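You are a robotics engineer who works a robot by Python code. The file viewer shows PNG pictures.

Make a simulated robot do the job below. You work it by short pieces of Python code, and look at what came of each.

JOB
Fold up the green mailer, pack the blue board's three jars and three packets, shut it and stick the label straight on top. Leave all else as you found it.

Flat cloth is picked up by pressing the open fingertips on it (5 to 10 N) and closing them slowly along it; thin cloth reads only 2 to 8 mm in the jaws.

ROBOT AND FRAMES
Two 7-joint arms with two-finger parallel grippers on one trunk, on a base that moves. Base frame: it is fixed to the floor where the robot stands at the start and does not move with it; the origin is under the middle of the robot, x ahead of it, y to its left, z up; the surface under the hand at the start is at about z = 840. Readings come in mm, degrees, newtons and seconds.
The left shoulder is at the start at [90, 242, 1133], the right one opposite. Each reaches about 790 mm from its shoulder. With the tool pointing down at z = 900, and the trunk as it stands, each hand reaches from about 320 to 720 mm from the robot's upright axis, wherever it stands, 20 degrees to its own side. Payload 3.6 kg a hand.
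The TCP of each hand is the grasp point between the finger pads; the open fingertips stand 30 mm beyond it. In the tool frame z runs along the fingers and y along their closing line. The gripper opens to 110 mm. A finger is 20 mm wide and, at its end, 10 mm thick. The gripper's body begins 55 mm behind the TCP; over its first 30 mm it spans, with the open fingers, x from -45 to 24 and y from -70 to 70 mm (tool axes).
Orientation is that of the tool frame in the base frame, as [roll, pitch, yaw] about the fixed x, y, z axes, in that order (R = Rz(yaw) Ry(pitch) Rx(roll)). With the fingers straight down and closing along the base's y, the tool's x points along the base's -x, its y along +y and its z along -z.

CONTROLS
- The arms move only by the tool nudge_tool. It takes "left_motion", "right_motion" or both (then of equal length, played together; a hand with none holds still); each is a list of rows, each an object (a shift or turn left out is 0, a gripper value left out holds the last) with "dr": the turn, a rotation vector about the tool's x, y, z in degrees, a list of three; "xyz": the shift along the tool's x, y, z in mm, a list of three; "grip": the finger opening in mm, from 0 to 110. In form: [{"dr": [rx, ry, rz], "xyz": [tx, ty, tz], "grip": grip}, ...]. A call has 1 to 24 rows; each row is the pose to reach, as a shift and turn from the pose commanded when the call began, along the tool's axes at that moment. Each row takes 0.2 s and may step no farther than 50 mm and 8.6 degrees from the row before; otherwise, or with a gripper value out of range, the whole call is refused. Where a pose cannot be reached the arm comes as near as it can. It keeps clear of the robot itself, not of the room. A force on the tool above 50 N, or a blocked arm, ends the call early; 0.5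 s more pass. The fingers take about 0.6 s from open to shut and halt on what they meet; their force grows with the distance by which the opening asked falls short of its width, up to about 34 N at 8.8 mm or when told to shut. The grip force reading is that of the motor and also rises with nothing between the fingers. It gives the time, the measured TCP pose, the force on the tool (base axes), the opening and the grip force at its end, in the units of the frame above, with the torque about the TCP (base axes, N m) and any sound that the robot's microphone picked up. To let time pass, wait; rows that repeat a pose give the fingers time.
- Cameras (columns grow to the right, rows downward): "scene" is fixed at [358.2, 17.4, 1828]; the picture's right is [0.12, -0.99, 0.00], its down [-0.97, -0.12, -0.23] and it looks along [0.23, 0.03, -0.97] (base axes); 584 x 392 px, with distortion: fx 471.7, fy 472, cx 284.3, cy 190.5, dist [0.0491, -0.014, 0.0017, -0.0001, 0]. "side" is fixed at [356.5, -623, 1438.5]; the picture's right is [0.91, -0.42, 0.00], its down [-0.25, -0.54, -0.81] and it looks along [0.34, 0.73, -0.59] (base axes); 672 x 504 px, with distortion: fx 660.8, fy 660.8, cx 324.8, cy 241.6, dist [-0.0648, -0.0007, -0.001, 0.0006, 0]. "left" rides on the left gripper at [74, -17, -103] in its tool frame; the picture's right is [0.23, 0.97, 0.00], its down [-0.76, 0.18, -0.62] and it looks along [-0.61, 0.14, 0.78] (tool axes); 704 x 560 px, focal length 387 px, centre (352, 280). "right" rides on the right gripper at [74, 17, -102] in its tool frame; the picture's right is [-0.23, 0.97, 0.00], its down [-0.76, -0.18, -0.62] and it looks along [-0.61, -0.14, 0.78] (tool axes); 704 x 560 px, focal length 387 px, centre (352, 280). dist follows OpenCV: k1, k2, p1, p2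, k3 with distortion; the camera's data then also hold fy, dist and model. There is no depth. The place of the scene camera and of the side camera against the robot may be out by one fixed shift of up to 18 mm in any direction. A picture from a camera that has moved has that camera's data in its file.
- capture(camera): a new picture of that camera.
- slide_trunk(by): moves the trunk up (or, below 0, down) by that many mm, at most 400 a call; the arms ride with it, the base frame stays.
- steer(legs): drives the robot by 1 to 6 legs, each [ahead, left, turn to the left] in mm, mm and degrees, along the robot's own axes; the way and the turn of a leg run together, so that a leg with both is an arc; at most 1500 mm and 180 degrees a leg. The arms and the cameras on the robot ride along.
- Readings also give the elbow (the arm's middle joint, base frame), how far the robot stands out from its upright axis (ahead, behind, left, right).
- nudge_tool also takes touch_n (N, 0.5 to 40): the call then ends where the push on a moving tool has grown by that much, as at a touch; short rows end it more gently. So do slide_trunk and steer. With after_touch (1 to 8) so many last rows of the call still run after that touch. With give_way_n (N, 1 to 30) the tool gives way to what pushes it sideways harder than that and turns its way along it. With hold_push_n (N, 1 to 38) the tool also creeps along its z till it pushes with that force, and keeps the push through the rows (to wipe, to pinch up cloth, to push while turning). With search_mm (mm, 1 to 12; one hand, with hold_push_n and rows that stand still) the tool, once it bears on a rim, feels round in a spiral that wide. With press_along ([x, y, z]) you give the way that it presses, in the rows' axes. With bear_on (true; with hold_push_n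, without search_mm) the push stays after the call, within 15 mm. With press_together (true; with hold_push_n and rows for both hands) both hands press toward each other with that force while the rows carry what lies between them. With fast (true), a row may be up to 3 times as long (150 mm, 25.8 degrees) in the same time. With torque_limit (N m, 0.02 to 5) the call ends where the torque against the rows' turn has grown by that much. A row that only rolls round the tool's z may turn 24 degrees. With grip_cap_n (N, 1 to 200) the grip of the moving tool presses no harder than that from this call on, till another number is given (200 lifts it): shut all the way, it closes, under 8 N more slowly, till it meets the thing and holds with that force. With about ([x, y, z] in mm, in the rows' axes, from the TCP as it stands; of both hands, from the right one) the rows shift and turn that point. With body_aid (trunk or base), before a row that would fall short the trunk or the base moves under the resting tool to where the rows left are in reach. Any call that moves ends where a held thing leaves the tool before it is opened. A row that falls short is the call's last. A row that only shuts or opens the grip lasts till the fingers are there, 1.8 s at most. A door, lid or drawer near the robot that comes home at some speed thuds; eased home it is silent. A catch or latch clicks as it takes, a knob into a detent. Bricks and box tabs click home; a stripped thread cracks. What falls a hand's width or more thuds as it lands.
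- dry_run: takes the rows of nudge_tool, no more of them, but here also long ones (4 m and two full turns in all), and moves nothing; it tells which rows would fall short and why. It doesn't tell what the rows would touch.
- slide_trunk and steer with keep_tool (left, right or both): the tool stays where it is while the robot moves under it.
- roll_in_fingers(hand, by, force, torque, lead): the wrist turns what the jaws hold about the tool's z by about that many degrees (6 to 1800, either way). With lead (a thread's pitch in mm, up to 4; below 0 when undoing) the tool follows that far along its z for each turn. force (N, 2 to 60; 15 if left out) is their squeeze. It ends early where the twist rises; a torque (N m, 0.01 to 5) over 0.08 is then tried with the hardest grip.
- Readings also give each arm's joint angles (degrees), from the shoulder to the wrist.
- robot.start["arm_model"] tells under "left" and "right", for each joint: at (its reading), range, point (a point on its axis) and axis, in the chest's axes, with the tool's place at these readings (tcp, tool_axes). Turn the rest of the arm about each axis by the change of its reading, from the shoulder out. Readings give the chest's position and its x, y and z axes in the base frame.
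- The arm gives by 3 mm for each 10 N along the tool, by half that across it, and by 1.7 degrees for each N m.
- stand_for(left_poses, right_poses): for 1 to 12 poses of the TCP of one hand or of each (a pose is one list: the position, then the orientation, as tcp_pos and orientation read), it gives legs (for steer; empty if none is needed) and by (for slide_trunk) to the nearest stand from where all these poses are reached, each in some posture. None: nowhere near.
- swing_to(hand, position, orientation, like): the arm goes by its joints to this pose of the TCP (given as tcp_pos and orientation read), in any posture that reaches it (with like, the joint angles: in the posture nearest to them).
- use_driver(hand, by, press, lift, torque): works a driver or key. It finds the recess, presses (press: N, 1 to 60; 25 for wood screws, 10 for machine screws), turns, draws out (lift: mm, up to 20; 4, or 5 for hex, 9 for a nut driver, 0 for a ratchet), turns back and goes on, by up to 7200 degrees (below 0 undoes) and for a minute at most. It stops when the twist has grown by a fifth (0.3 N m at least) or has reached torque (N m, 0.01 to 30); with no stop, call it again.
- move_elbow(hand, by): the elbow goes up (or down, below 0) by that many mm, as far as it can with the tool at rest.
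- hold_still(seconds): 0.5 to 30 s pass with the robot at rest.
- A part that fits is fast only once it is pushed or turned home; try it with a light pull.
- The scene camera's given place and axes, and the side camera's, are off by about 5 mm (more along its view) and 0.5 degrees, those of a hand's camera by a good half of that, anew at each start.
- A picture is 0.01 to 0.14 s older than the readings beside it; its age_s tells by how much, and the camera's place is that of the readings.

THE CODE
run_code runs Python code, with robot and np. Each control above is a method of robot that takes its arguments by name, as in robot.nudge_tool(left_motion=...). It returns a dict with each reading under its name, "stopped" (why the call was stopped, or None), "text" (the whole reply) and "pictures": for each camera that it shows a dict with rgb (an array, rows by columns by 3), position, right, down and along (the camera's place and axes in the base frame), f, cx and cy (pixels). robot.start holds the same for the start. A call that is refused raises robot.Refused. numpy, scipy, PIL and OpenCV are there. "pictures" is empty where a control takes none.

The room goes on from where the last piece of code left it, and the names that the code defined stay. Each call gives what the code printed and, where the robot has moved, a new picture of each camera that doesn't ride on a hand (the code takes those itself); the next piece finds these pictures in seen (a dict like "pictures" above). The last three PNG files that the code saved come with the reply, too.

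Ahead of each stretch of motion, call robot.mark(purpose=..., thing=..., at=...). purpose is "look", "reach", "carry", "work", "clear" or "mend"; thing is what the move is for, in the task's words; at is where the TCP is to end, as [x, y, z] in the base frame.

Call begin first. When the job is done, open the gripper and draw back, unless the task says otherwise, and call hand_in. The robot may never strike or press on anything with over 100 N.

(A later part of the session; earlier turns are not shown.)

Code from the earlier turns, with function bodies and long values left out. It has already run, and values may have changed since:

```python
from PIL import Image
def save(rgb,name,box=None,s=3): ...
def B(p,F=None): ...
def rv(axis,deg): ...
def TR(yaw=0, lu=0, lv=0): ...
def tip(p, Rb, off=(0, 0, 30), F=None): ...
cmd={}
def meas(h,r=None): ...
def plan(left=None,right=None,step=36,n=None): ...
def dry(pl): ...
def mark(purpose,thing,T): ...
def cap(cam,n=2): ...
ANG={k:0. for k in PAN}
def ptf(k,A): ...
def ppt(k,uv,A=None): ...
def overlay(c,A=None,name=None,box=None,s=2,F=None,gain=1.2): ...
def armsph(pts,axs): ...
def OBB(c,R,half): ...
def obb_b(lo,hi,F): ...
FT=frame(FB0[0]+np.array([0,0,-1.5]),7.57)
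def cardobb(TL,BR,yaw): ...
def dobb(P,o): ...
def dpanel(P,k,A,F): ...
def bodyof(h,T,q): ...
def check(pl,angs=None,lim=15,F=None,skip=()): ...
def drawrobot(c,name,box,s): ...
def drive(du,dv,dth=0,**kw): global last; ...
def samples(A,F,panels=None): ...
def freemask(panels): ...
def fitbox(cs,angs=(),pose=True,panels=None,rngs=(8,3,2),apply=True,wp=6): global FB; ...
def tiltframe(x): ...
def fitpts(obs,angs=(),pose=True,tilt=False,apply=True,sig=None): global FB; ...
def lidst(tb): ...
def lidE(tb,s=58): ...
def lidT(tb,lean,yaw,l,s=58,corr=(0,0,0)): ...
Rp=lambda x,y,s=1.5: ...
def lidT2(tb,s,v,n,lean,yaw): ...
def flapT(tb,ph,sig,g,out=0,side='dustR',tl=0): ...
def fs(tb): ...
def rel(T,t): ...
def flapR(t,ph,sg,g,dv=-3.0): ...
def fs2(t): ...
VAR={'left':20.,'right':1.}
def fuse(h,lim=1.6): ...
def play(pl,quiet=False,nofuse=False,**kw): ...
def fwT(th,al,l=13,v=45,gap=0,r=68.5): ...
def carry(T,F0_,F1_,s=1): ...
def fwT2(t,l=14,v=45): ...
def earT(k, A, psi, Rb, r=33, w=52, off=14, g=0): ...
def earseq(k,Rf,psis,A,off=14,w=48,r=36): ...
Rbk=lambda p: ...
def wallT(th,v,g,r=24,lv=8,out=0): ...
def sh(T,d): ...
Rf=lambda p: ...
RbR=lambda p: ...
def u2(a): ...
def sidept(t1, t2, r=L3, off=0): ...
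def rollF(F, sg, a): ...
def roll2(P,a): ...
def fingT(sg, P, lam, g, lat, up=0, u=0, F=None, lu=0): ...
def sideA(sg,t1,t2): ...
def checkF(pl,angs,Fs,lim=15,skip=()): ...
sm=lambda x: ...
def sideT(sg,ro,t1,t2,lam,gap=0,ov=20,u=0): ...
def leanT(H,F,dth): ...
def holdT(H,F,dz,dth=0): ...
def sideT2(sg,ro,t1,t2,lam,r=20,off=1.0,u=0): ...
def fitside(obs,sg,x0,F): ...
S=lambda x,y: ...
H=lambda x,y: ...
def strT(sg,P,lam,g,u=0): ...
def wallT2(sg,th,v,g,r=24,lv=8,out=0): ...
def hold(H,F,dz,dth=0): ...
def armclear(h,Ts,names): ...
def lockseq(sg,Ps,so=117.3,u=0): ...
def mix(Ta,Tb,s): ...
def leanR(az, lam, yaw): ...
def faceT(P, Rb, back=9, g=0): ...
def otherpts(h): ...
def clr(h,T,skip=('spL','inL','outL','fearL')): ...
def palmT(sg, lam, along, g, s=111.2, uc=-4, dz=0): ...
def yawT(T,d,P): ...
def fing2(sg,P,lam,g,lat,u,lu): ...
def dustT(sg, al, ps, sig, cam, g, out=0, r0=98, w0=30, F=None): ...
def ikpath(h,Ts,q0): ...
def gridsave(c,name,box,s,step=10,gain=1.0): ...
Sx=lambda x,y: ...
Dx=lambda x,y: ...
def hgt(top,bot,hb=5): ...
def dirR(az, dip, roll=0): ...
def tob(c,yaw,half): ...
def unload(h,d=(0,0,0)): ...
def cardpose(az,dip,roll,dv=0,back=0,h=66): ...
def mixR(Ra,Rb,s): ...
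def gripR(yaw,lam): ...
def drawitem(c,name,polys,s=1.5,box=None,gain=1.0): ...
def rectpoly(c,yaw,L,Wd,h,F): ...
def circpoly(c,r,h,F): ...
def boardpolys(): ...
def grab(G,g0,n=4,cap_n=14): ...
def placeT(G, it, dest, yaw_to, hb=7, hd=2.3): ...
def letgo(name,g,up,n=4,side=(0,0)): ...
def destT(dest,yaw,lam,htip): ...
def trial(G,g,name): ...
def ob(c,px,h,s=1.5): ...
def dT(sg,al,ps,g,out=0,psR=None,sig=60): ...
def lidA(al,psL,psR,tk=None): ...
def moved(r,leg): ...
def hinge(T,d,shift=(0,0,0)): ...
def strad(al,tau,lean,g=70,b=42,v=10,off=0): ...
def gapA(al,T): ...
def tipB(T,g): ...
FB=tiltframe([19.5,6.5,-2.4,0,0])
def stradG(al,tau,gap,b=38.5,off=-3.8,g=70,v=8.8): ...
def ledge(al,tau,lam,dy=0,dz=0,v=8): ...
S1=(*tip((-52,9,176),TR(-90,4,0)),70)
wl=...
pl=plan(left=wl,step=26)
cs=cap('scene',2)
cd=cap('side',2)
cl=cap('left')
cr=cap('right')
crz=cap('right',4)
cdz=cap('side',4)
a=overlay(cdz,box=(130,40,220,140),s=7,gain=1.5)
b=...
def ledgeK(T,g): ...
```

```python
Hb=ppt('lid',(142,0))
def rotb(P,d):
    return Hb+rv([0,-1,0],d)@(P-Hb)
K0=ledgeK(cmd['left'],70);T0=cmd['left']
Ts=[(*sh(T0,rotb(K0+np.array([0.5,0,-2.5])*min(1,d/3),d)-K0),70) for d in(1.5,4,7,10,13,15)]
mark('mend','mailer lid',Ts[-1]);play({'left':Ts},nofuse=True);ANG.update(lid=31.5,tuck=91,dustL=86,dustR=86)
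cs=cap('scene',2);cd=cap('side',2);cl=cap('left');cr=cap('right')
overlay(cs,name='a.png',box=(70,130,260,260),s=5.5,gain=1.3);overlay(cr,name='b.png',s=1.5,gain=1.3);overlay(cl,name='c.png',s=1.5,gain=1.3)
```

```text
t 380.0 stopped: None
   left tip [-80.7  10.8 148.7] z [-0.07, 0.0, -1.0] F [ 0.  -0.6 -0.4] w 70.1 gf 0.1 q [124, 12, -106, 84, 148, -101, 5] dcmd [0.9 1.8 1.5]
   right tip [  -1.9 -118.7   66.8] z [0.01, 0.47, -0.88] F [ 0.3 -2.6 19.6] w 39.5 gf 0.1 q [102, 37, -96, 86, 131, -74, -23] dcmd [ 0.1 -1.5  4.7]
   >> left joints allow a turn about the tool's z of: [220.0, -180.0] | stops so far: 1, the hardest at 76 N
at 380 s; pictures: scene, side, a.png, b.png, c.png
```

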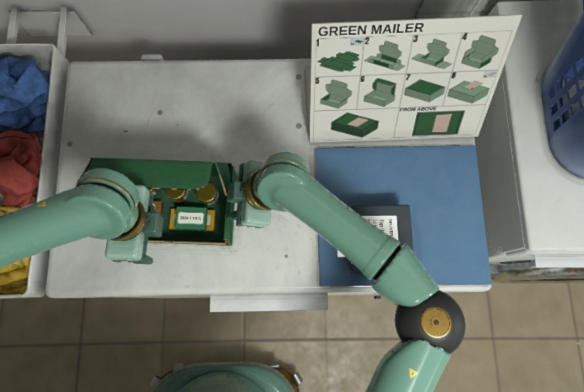

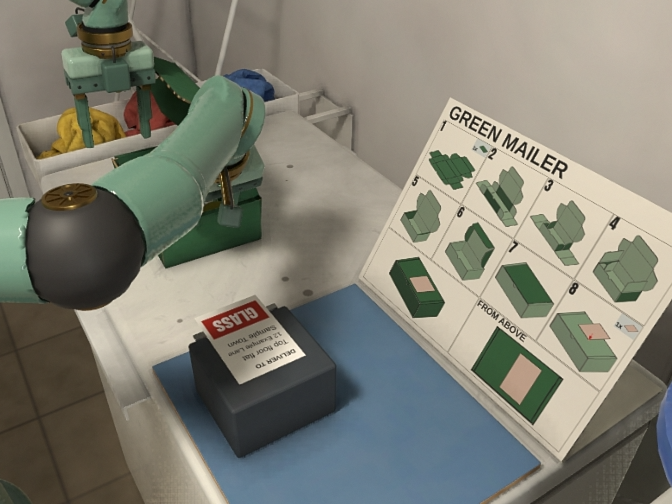

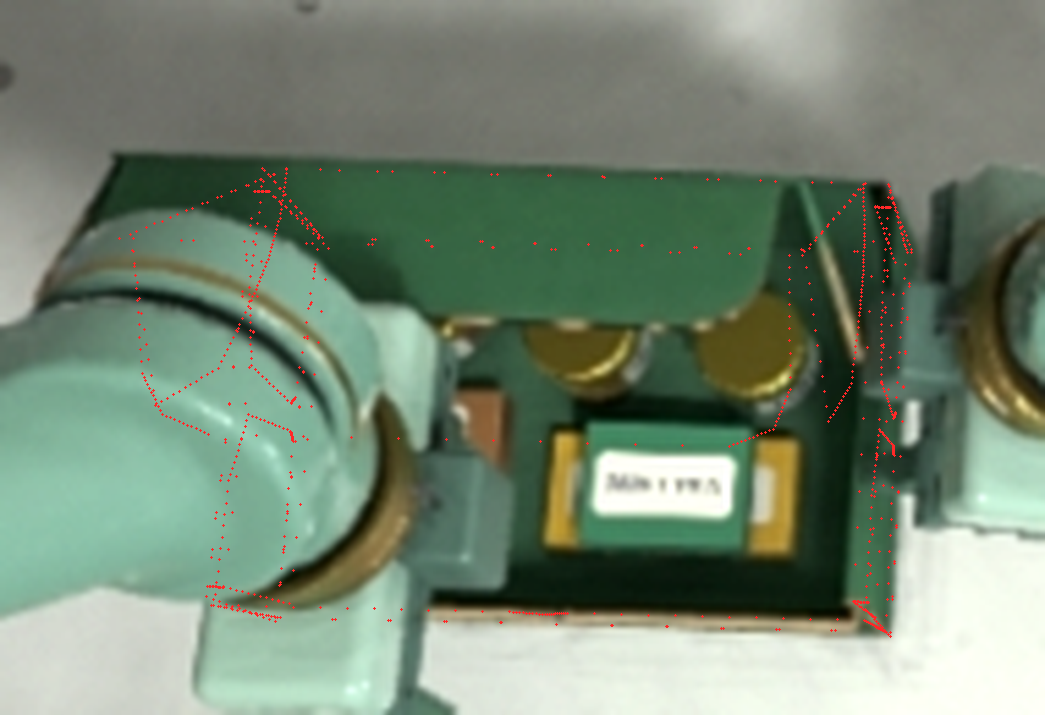

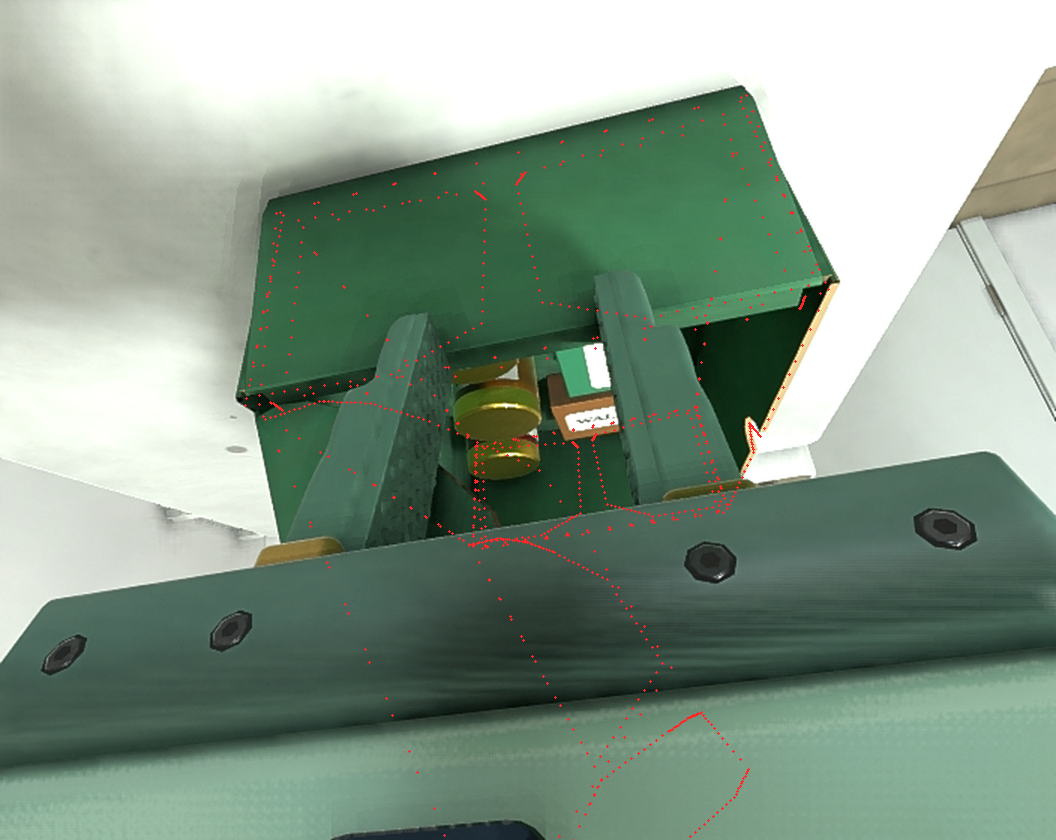

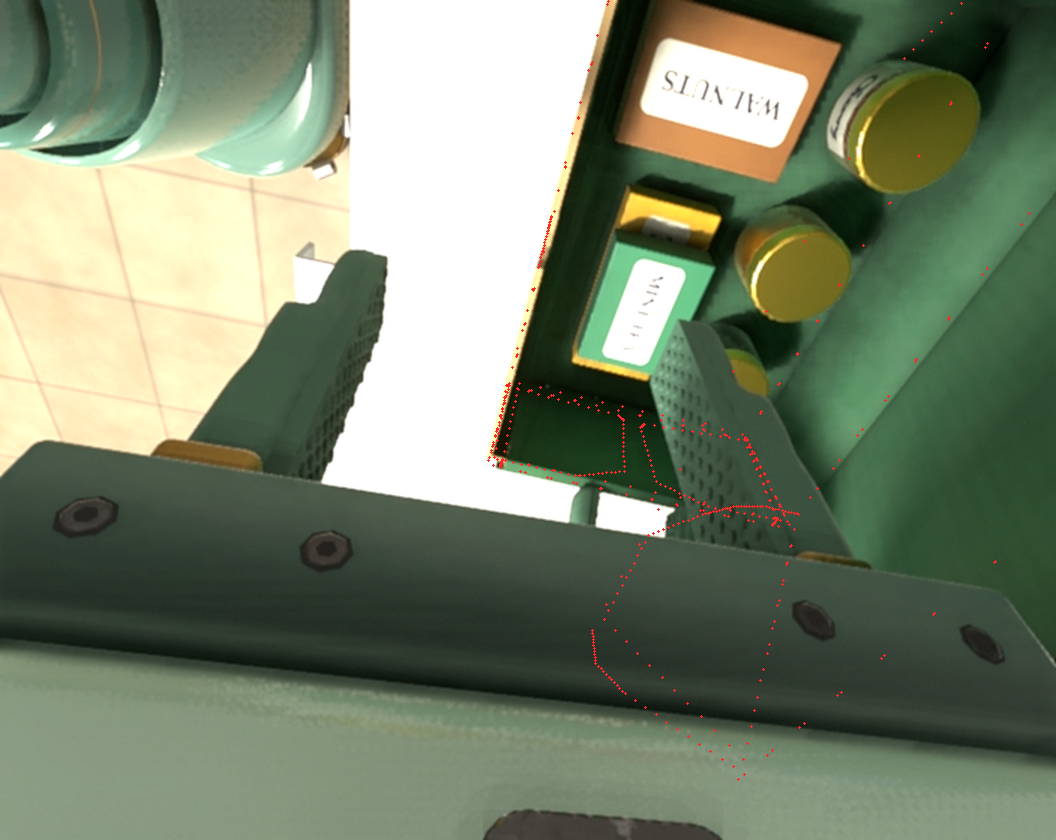

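```python
ANG.update(back=84,lid=22,tuck=52,dustL=76,dustR=76)
fitpts([(cs,'lid',(287.5,-104.5),(70+799/5.5,130+183/5.5)),(cs,'lid',(287.5,104.5),(70+114/5.5,130+154/5.5)),(cs,'dustR',(259.2,-163.6),(70+858/5.5,130+358/5.5)),(cs,'tuck',(349,-81),(70+708/5.5,130+320/5.5))],angs=('lid','tuck','dustR'),pose=False)
fitbox([cs,cd],angs=('lid','tuck','dustL'),pose=False,panels=['lid','tuck','dustL'],rngs=(4,2,2))
crz=cap('right',4);cdz=cap('side',4)
a=overlay(crz,box=(140,230,280,350),s=5,gain=1.8);b=np.array(Image.fromarray(np.clip(crz['rgb']*1.8,0,255).astype(np.uint8)).crop((140,230,280,350)).resize((700,600),Image.LANCZOS));Image.fromarray(np.hstack([a,b])).save('a.png')
a=overlay(cdz,box=(130,40,220,140),s=7,gain=1.5);b=np.array(Image.fromarray(np.clip(cdz['rgb']*1.6,0,255).astype(np.uint8)).crop((130,40,220,140)).resize((630,700),Image.LANCZOS));Image.fromarray(np.hstack([a,b])).save('b.png')
overlay(cs,name='c.png',box=(70,130,260,260),s=5.5,gain=1.3)
```

```text
pose [19.5  6.5 -2.4 -0.  -0. ] {'lid': 21.8, 'tuck': 45.8, 'dustR': 75.6} res [ 0.8 -1.5  0.6  0.7  0.1  0.4 -2.2  0.4]
fit [8, 11] d [-0.  0. -0.] centre [19.5  6.5] yaw -2.4 {'lid': np.float64(20.2), 'tuck': np.float64(52.6), 'dustL': np.float64(52.4)} rms 0.67
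at 380 s; pictures: a.png, b.png, c.png
```

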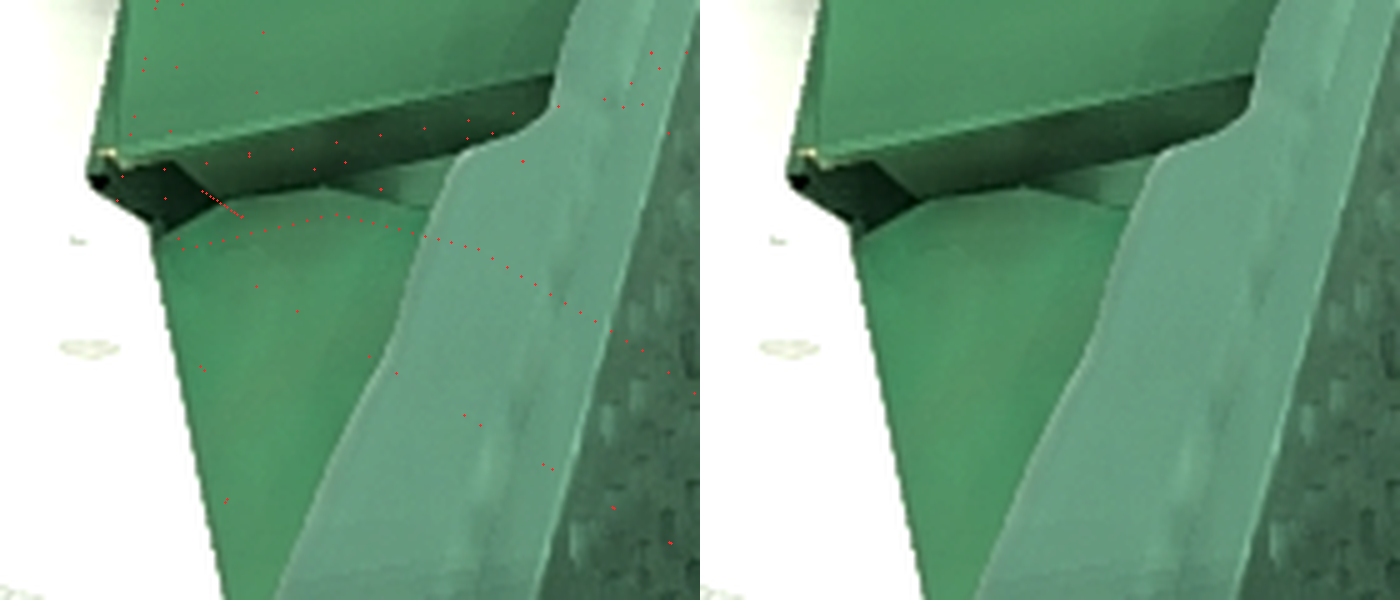

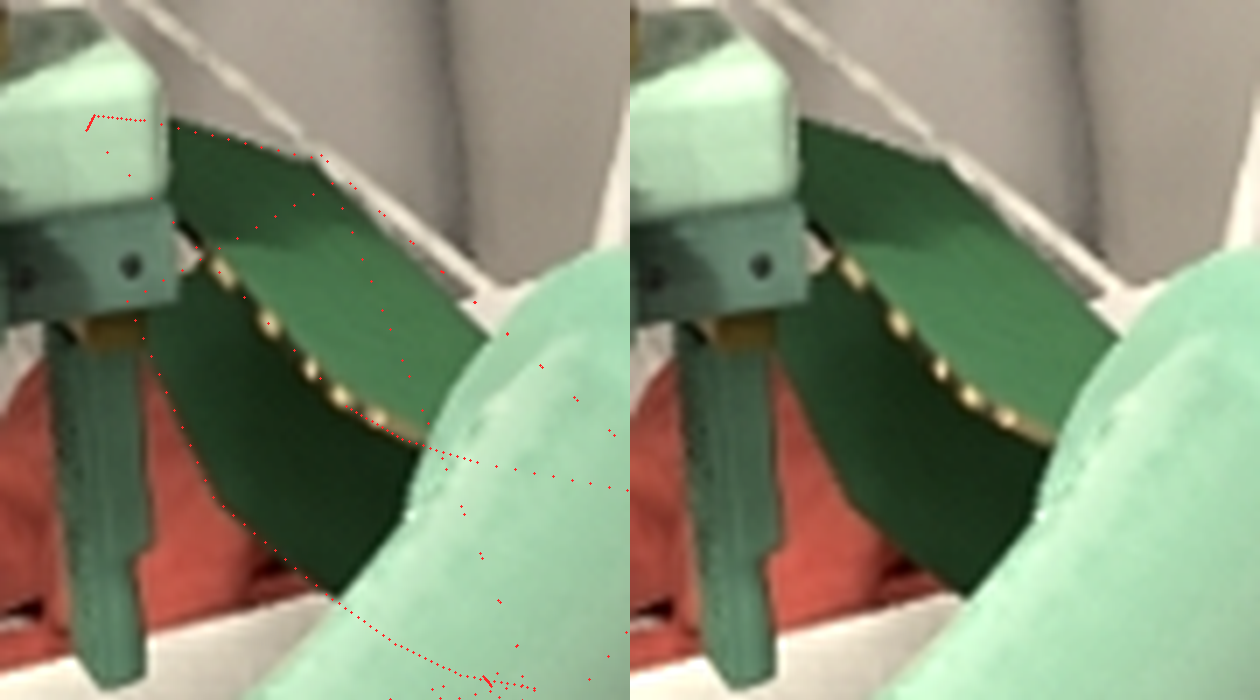

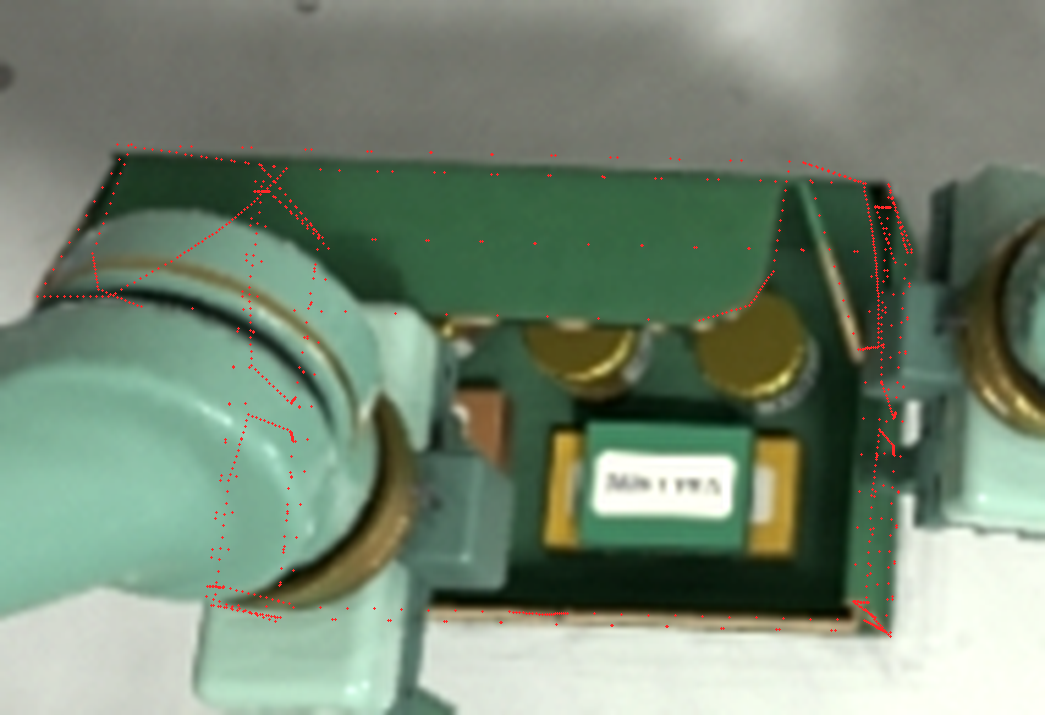

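```python
ANG.update(lid=21.3,tuck=49,dustL=52,dustR=75.6);al1=ANG['back']+ANG['lid']-90
def flapPush(sg,al,ps,off=0,r=70,w=45,lam=32):
    k='dustL' if sg>0 else 'dustR';A=dict(ANG);A.update({'lid':90+al-ANG['back'],k:ps});R,t=ptf(k,A);n=-R[:,2]
    P=R@np.array([142+r,sg*(104+w),-1.2])+t;Rb=gripR(-90*sg,lam);x=Rb[:,0];uu=np.array([1.,0,0])
    cs_=[-8.5*x+a*uu for a in(-9,9)];c=cs_[0];ex=max(0,(cs_[0]-cs_[1])@n)
    return (*tip(P+n*(off+ex)-c,Rb),0)
pL=flapPush(1,al1,52,8);pR=flapPush(-1,al1,75.6,3)
print(B(pL[0]+pL[1][:,2]*30),B(pR[0]+pR[1][:,2]*30))
Ra=FB[1].T@cmd['left'][1];Rb=FB[1].T@pL[1]
wl=[(*tip((-85,70,148),mixR(Ra,Rb,.3)),40),(*tip((-60,150,142),mixR(Ra,Rb,.8)),10),(*tip((5,178,135),Rb),0),(*sh(pL,(2,12,2))[:2],0),pL]
p,R=meas('right');Rr=(p,cmd['right'][1])
wr=[(*sh(Rr,(0,-1,6)),40),(*sh(Rr,(2,-12,25)),20),(*sh(pR,(-3,-12,-8))[:2],0),pR]
plA=plan(wl,wr,step=30);nA=len(plA['left'])
seq=[(al1,60,75.6,0,1),(al1,68,76,-.5,0),(al1,76,78,-1,-1),(al1,84,84,-1.2,-1.2),(al1,91,91,-1.5,-1.5),(al1+1,94,94,-1.5,-1.5)]+[(a,94,94,-1.5,-1.5) for a in(21,27,33,39,44,47)]
plB={'left':[flapPush(1,s[0],s[1],s[3]) for s in seq],'right':[flapPush(-1,s[0],s[2],s[4]) for s in seq]}
full={h:plA[h]+plB[h] for h in plA};angs=[{}]*nA+[lidA(s[0],s[1],s[2]) for s in seq];print(nA)
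check(plA,lim=14,skip=('outR','spR','inR','fearR','bearR'));check(full,angs,lim=14,skip=('fearR','bearR','fearL','bearL'));dry(full)
for h in full: armclear(h,full[h],['stand','label','basket','cloths'])
```

```text
[ 42.4 146.2 124.1] [  30.2 -126.5  120.7]
12
CHECK n=12: left/body/tuck 5@0; right/f-/dustR 4@2; right/body/lid 12@0; right/body/dustR 0@0; right/f+/dustR 2@11; left/f+/dustL 14@11; left/f-/dustL 6@11 {'left': [105, 32, -92, 60, 150, -94, -39], 'right': [105, 34, -93, 75, 141, -82, -28]}
CHECK n=24: left/body/tuck 5@0; right/f+/outR -1@0; right/f+/spR 1@0; right/f+/inR -1@0; right/f-/dustR -1@15; right/f-/outR -0@0; right/f-/spR 0@0; right/f-/inR -1@0; right/body/lid 11@20; right/body/dustR 0@0; right/f+/dustR -1@17; left/f+/dustL -1@15; left/f-/dustL -1@17; left/body/lid 11@20; left/f+/lid 13@22; right/f-/lid 13@22; left/f+/outL 3@23; left/f+/spL 3@23; left/f+/inL 7@23; left/f-/outL 3@23; left/f-/spL 3@23; left/f-/inL 7@23 {'left': [101, 36, -94, 75, 141, -81, -36], 'right': [101, 36, -94, 82, 134, -74, -27]}
DRY: every row is in reach
left ['stand', 'label', 'basket', 'cloths'] [384 362 171 133] end [508, 487, 171, 133] elbow [-203.9  391.   283. ]
right ['stand', 'label', 'basket', 'cloths'] [134 128 461 467] end [136, 131, 466, 471] elbow [-200.5 -407.7  284.6]
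at 380 s; pictures: scene, side
```

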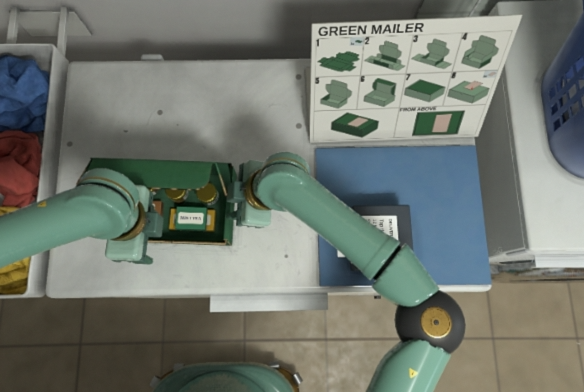

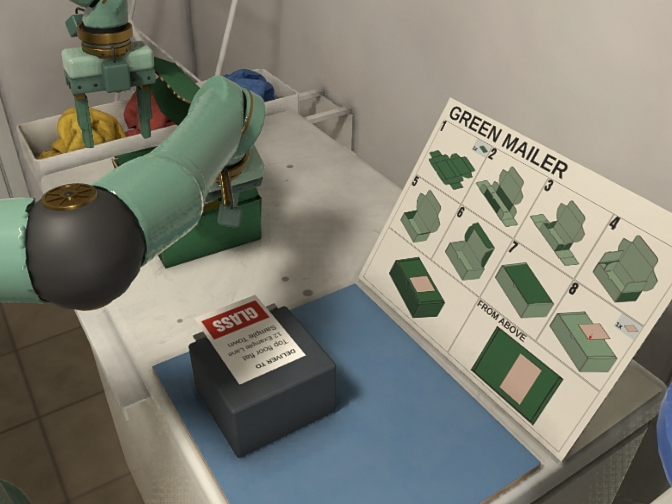

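```python
pR=flapPush(-1,al1,52,8)
wl=[(*sh(cmd['left'],(-8,15,-1)),60),(*tip((-88,80,146),mixR(Ra,Rb,.3)),30),(*tip((-60,155,142),mixR(Ra,Rb,.8)),0),(*tip((5,180,135),Rb),0),(*sh(pL,(2,12,2))[:2],0),pL]
wr=[(*sh(Rr,(0,-1,4)),40),(*sh(Rr,(1,-14,8)),30),(*sh(Rr,(12,-40,22)),0),(*sh(pR,(-4,-16,-8))[:2],0),pR]
plA=plan(wl,wr,step=30);nA=len(plA['left']);check(plA,[{'dustR':52 if i>3 else 75} for i in range(nA)],lim=14,skip=('outR','spR','inR','fearR','bearR'))
print([B(T[0]+T[1][:,2]*30).round(0).tolist() for T in plA['right']])
mark('mend','mailer dust flaps',pR);VAR['right']=5.;play(plA,grip_cap_n=200)
cs=cap('scene',2);cd=cap('side',2);cl=cap('left');cr=cap('right')
ANG['dustR']=54
overlay(cl,name='a.png',s=1.5,gain=1.2);overlay(cr,name='b.png',s=1.5,gain=1.2);overlay(cs,name='c.png',box=(60,130,270,260),s=5,gain=1.3)
```

```text
CHECK n=12: left/body/tuck 8@0; right/f-/dustR 4@0; right/body/lid 12@0; right/body/dustR 0@0; right/f+/dustR 6@11; left/f+/dustL 14@11; left/f-/dustL 6@11 {'left': [105, 32, -92, 60, 150, -93, -40], 'right': [105, 35, -92, 71, 144, -85, -31]}
[[-2.0, -118.0, 66.0], [-2.0, -121.0, 72.0], [-1.0, -133.0, 75.0], [1.0, -144.0, 79.0], [6.0, -154.0, 84.0], [11.0, -159.0, 90.0], [20.0, -160.0, 97.0], [30.0, -162.0, 106.0], [37.0, -162.0, 114.0], [40.0, -159.0, 120.0], [42.0, -150.0, 123.0], [42.0, -146.0, 124.0]]
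t 382.8 stopped: None
   left tip [ 45.1 148.8 121.7] z [-0.0, -0.53, -0.85] F [ 0.4 -0.4  0.3] w 0.1 gf 26.7 q [104, 32, -89, 60, 149, -96, -38] dcmd [ 2.8  2.7 -2.4]
   right tip [  43.  -147.5  118.3] z [-0.0, 0.51, -0.86] F [ 0.6 -0.1  0. ] w 0.0 gf 26.8 q [105, 35, -92, 72, 143, -86, -29] dcmd [ 0.6 -0.9 -5.5]
   >> left joints allow a turn about the tool's z of: [170.0, -220.0] | right joints allow a turn about the tool's z of: [220.0, -180.0] | stops so far: 1, the hardest at 76 N
at 383 s; pictures: scene, side, a.png, b.png, c.png
```

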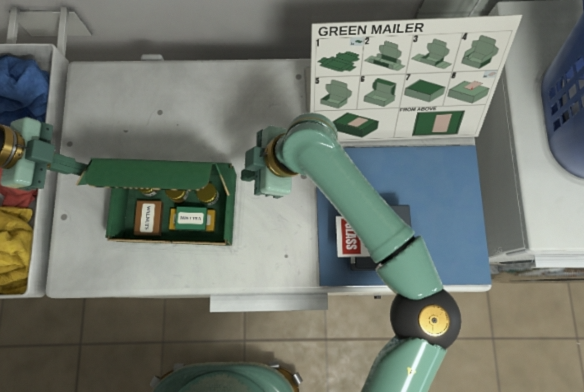

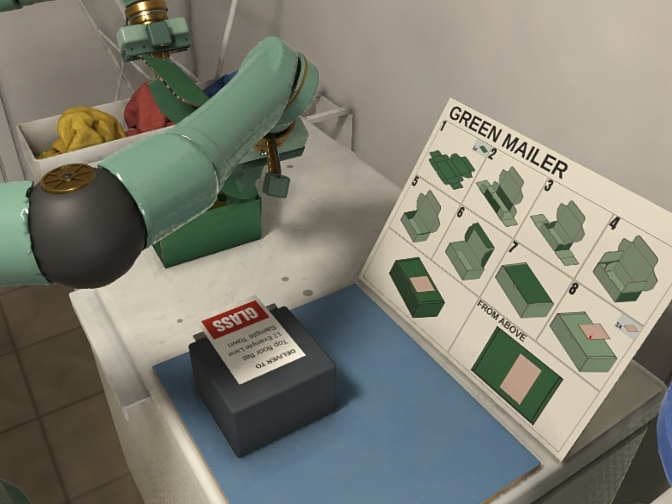

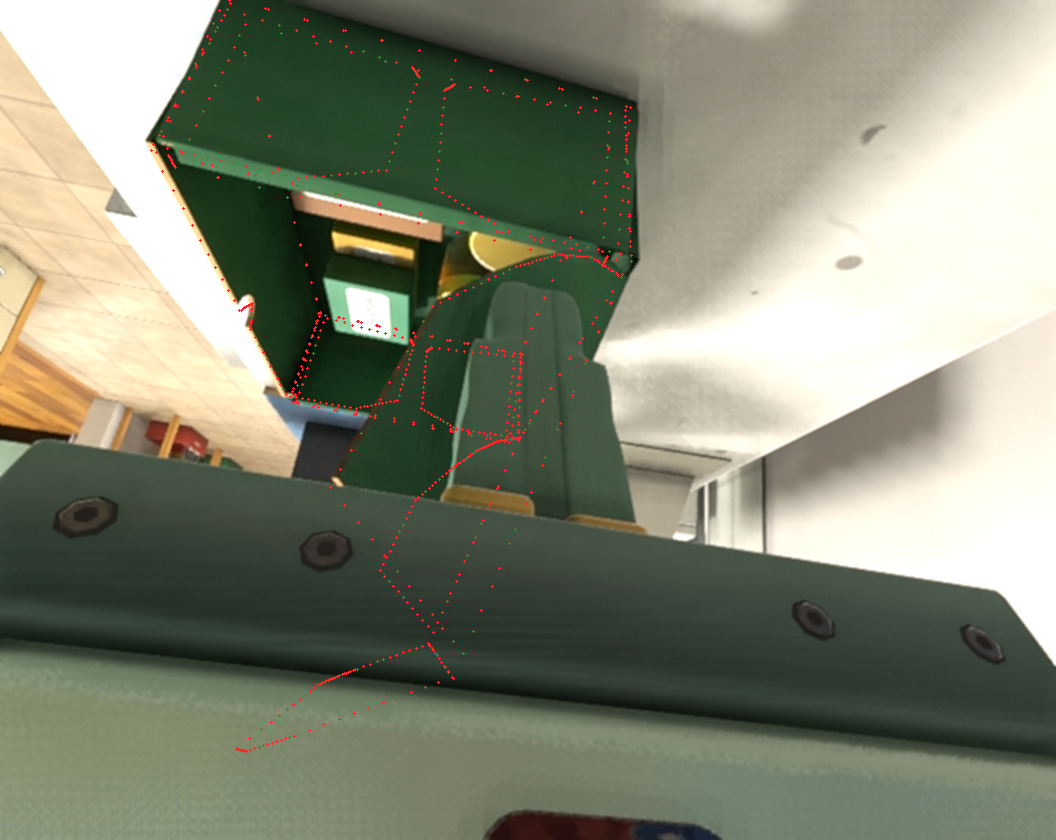

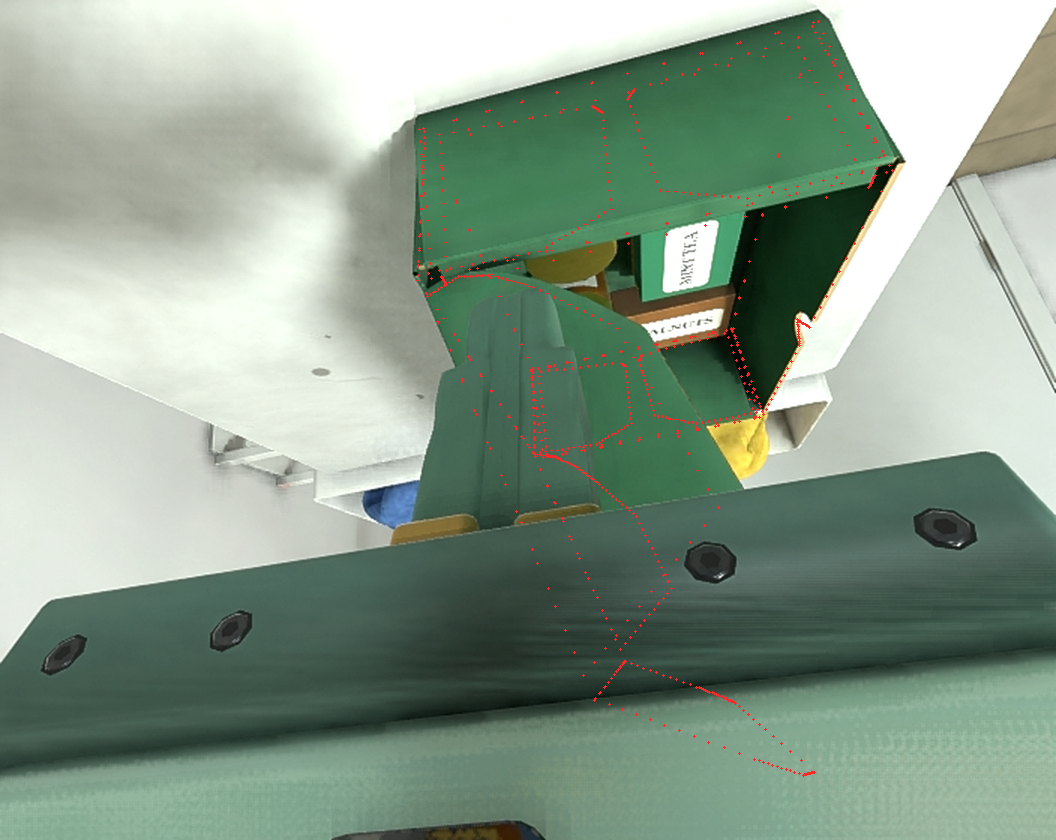

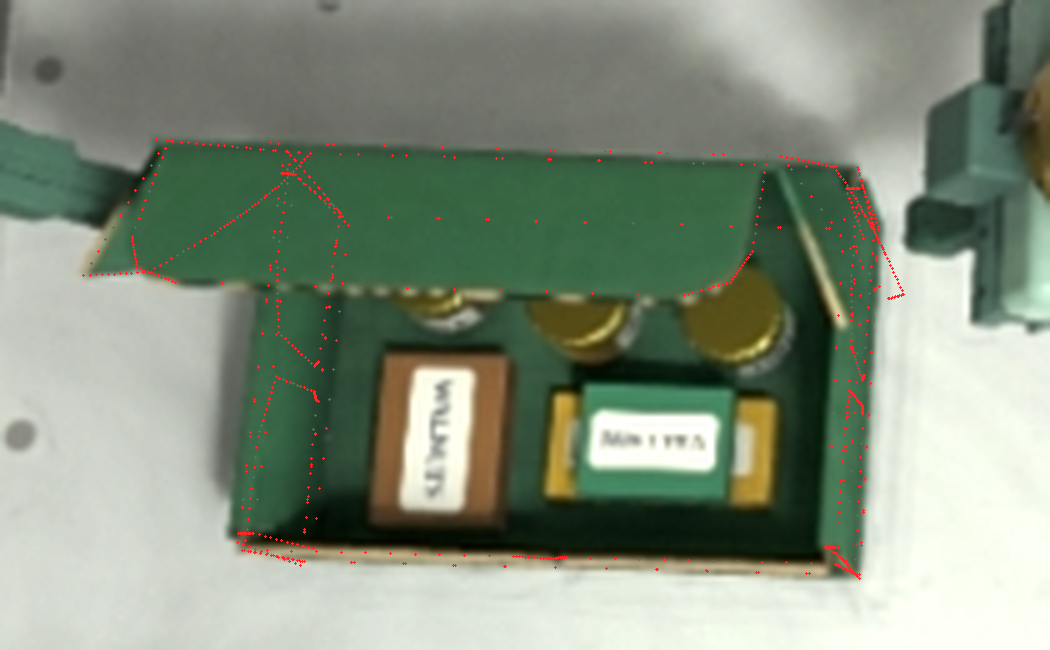

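```python
ANG.update(dustR=73.5,lid=21.7);al1=ANG['back']+ANG['lid']-90
for h in('left','right'): fuse(h)
seq=[(52,62,2,3),(57,73.5,0,2),(66,74,-.5,0),(75,77,-1,-1),(84,84,-1.2,-1.2),(91,91,-1.5,-1.5),(94,94,-1.5,-1.5)]
pl={'left':[flapPush(1,al1,s[0],s[2]) for s in seq],'right':[flapPush(-1,al1,s[1],s[3]) for s in seq]}
mark('work','mailer dust flaps',pl['right'][-1]);play(pl,nofuse=True);ANG.update(dustL=93,dustR=93)
cs=cap('scene',2);cd=cap('side',2);cl=cap('left');cr=cap('right')
overlay(cl,name='a.png',s=1.5,gain=1.5);overlay(cr,name='b.png',s=1.5,gain=1.2);overlay(cs,name='c.png',box=(60,130,270,260),s=5,gain=1.3)
```

```text
t 384.6 stopped: None
   left tip [ 27.2 108.9 118.9] z [-0.0, -0.53, -0.85] F [-0.4  2.1 -1.2] w 0.1 gf 26.4 q [104, 32, -89, 69, 145, -90, -33] dcmd [-0.2 -0.1 -0.8]
   right tip [  26.6 -110.   120.1] z [-0.0, 0.53, -0.85] F [ 0.4 -4.7 -1.4] w 0.0 gf 26.4 q [106, 34, -93, 77, 140, -80, -26] dcmd [-0.8 -1.   0.4]
   >> left joints allow a turn about the tool's z of: [180.0, -220.0] | right joints allow a turn about the tool's z of: [210.0, -190.0] | stops so far: 1, the hardest at 76 N
at 385 s; pictures: scene, side, a.png, b.png, c.png
```

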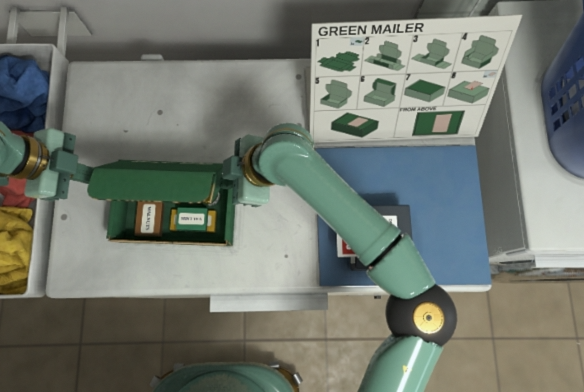

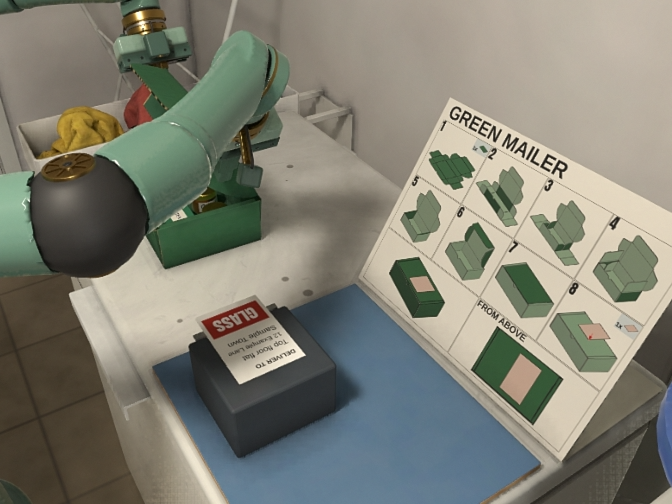

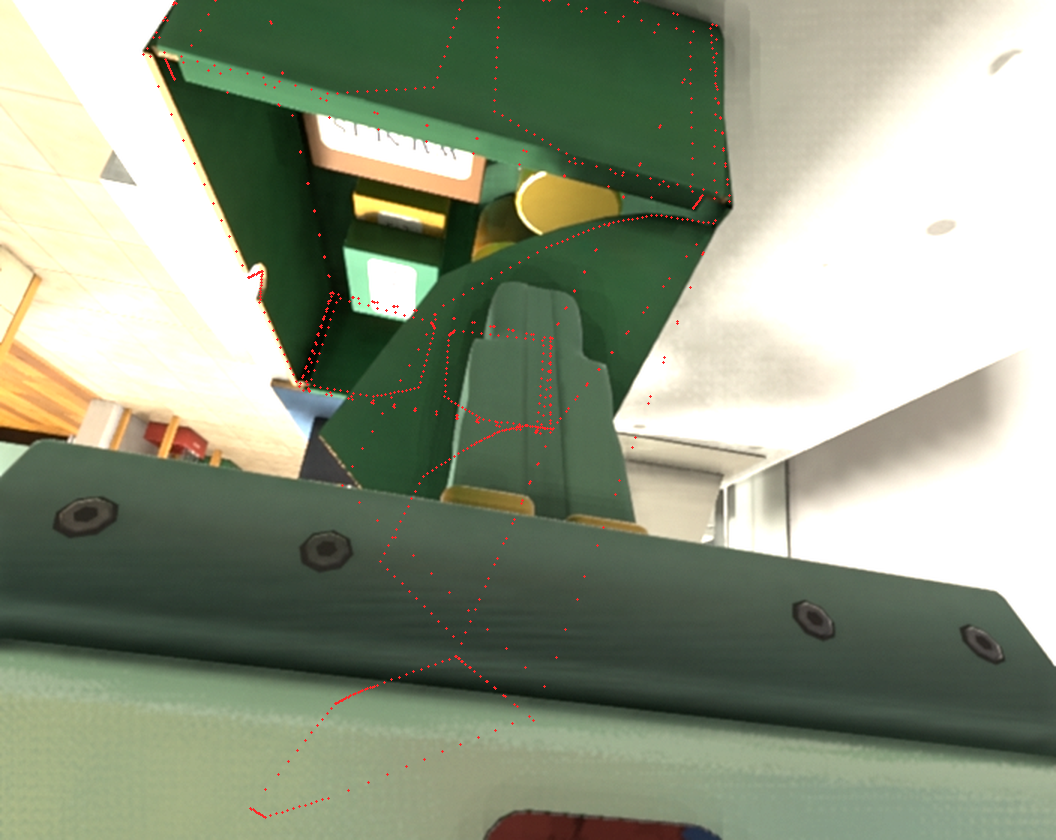

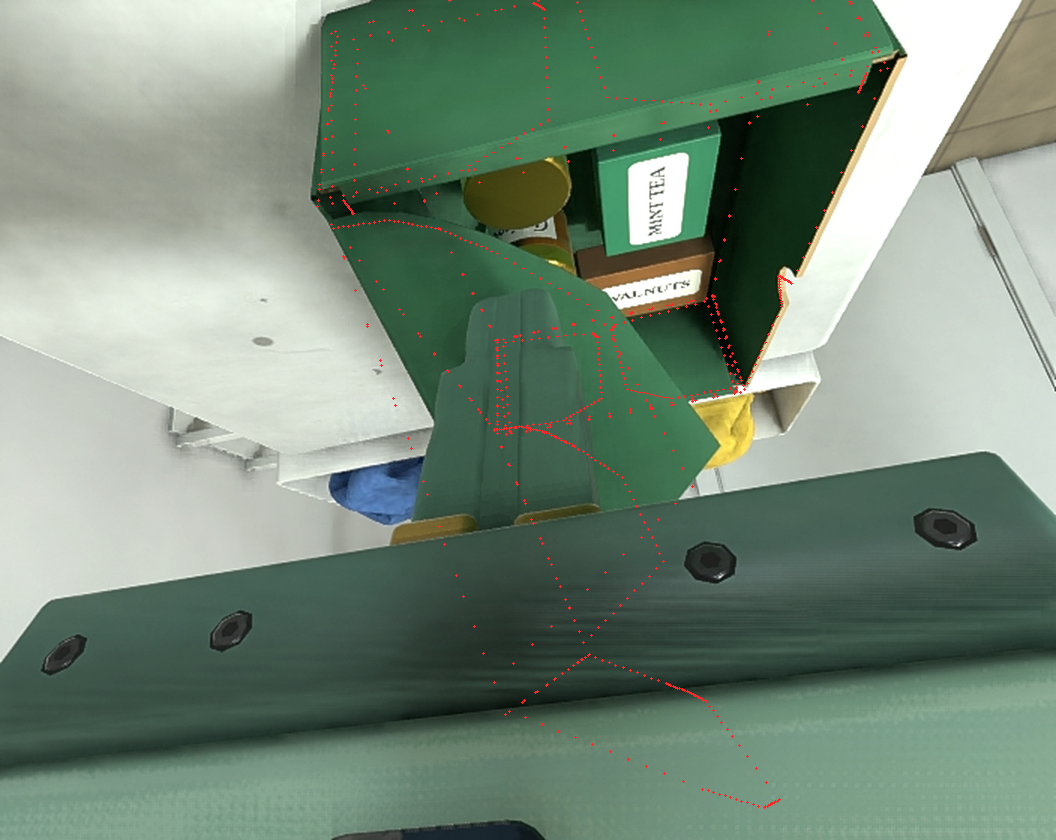

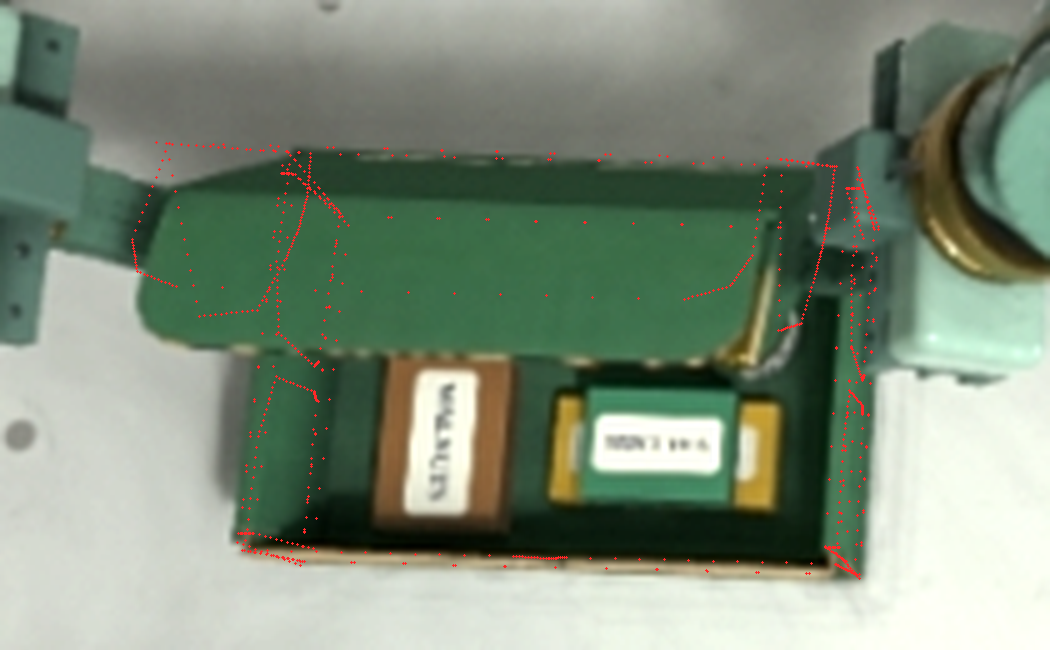

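```python
b=B(FB[0],FT);FB=tiltframe([b[0]-0.5,b[1]-1.8,-2.4,0,0]);ANG.update(lid=29,dustL=94,dustR=98)
fitpts([(cl,'dustL',(259.2,163.6),(322/1.5,438/1.5)),(cr,'dustR',(259.2,-163.6),(720/1.5,447/1.5)),(cs,'lid',(287.5,-104.5),(60+778/5,130+210/5)),(cs,'lid',(287.5,104.5),(60+165/5,130+190/5)),(cs,'dustR',(259.2,-163.6),(60+750/5,130+362/5)),(cs,'tuck',(349,-81),(60+690/5,130+362/5)),(cs,'tuck',(349,81),(60+190/5,130+347/5))],angs=('lid','tuck','dustL','dustR'),pose=False)
al1=ANG['back']+ANG['lid']-90;Hb=ppt('lid',(142,0))
def onflap(h,sg):
    T=meas(h);Rb=FB[1].T@T[1];P=B(T[0]+T[1][:,2]*30)-8.5*Rb[:,0];R,t=ptf('dustL' if sg>0 else 'dustR',ANG);q=(P-t)@R;return P,(round(q[0]-142,1),round(abs(q[1])-104,1),round(-q[2]-1.2,1))
for h,sg in(('left',1),('right',-1)):
    P,q=onflap(h,sg);print(h,P.round(1),q,rotb(P,47-al1).round(1))
overlay(cl,name='a.png',s=1.5,gain=1.5);overlay(cr,name='b.png',s=1.5,gain=1.2);overlay(cs,name='c.png',box=(60,130,270,260),s=5,gain=1.3)
```

```text
pose [19.   4.7 -2.4 -0.  -0. ] {'lid': 28.4, 'tuck': 46.6, 'dustL': 99.9, 'dustR': 104.5} res [-2.   1.5 -0.6  0.6  1.5  0.1 -0.5  1.   0.7  0.1  0.4 -0.1 -0.7  0.4]
left [ 27.6 103.5 123.3] (np.float64(70.5), np.float64(28.0), np.float64(3.2)) [  9.7 103.5  96.3]
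right [  27.  -101.   124.5] (np.float64(71.9), np.float64(28.3), np.float64(3.0)) [   8.7 -101.    97.1]
at 385 s; pictures: a.png, b.png, c.png
```

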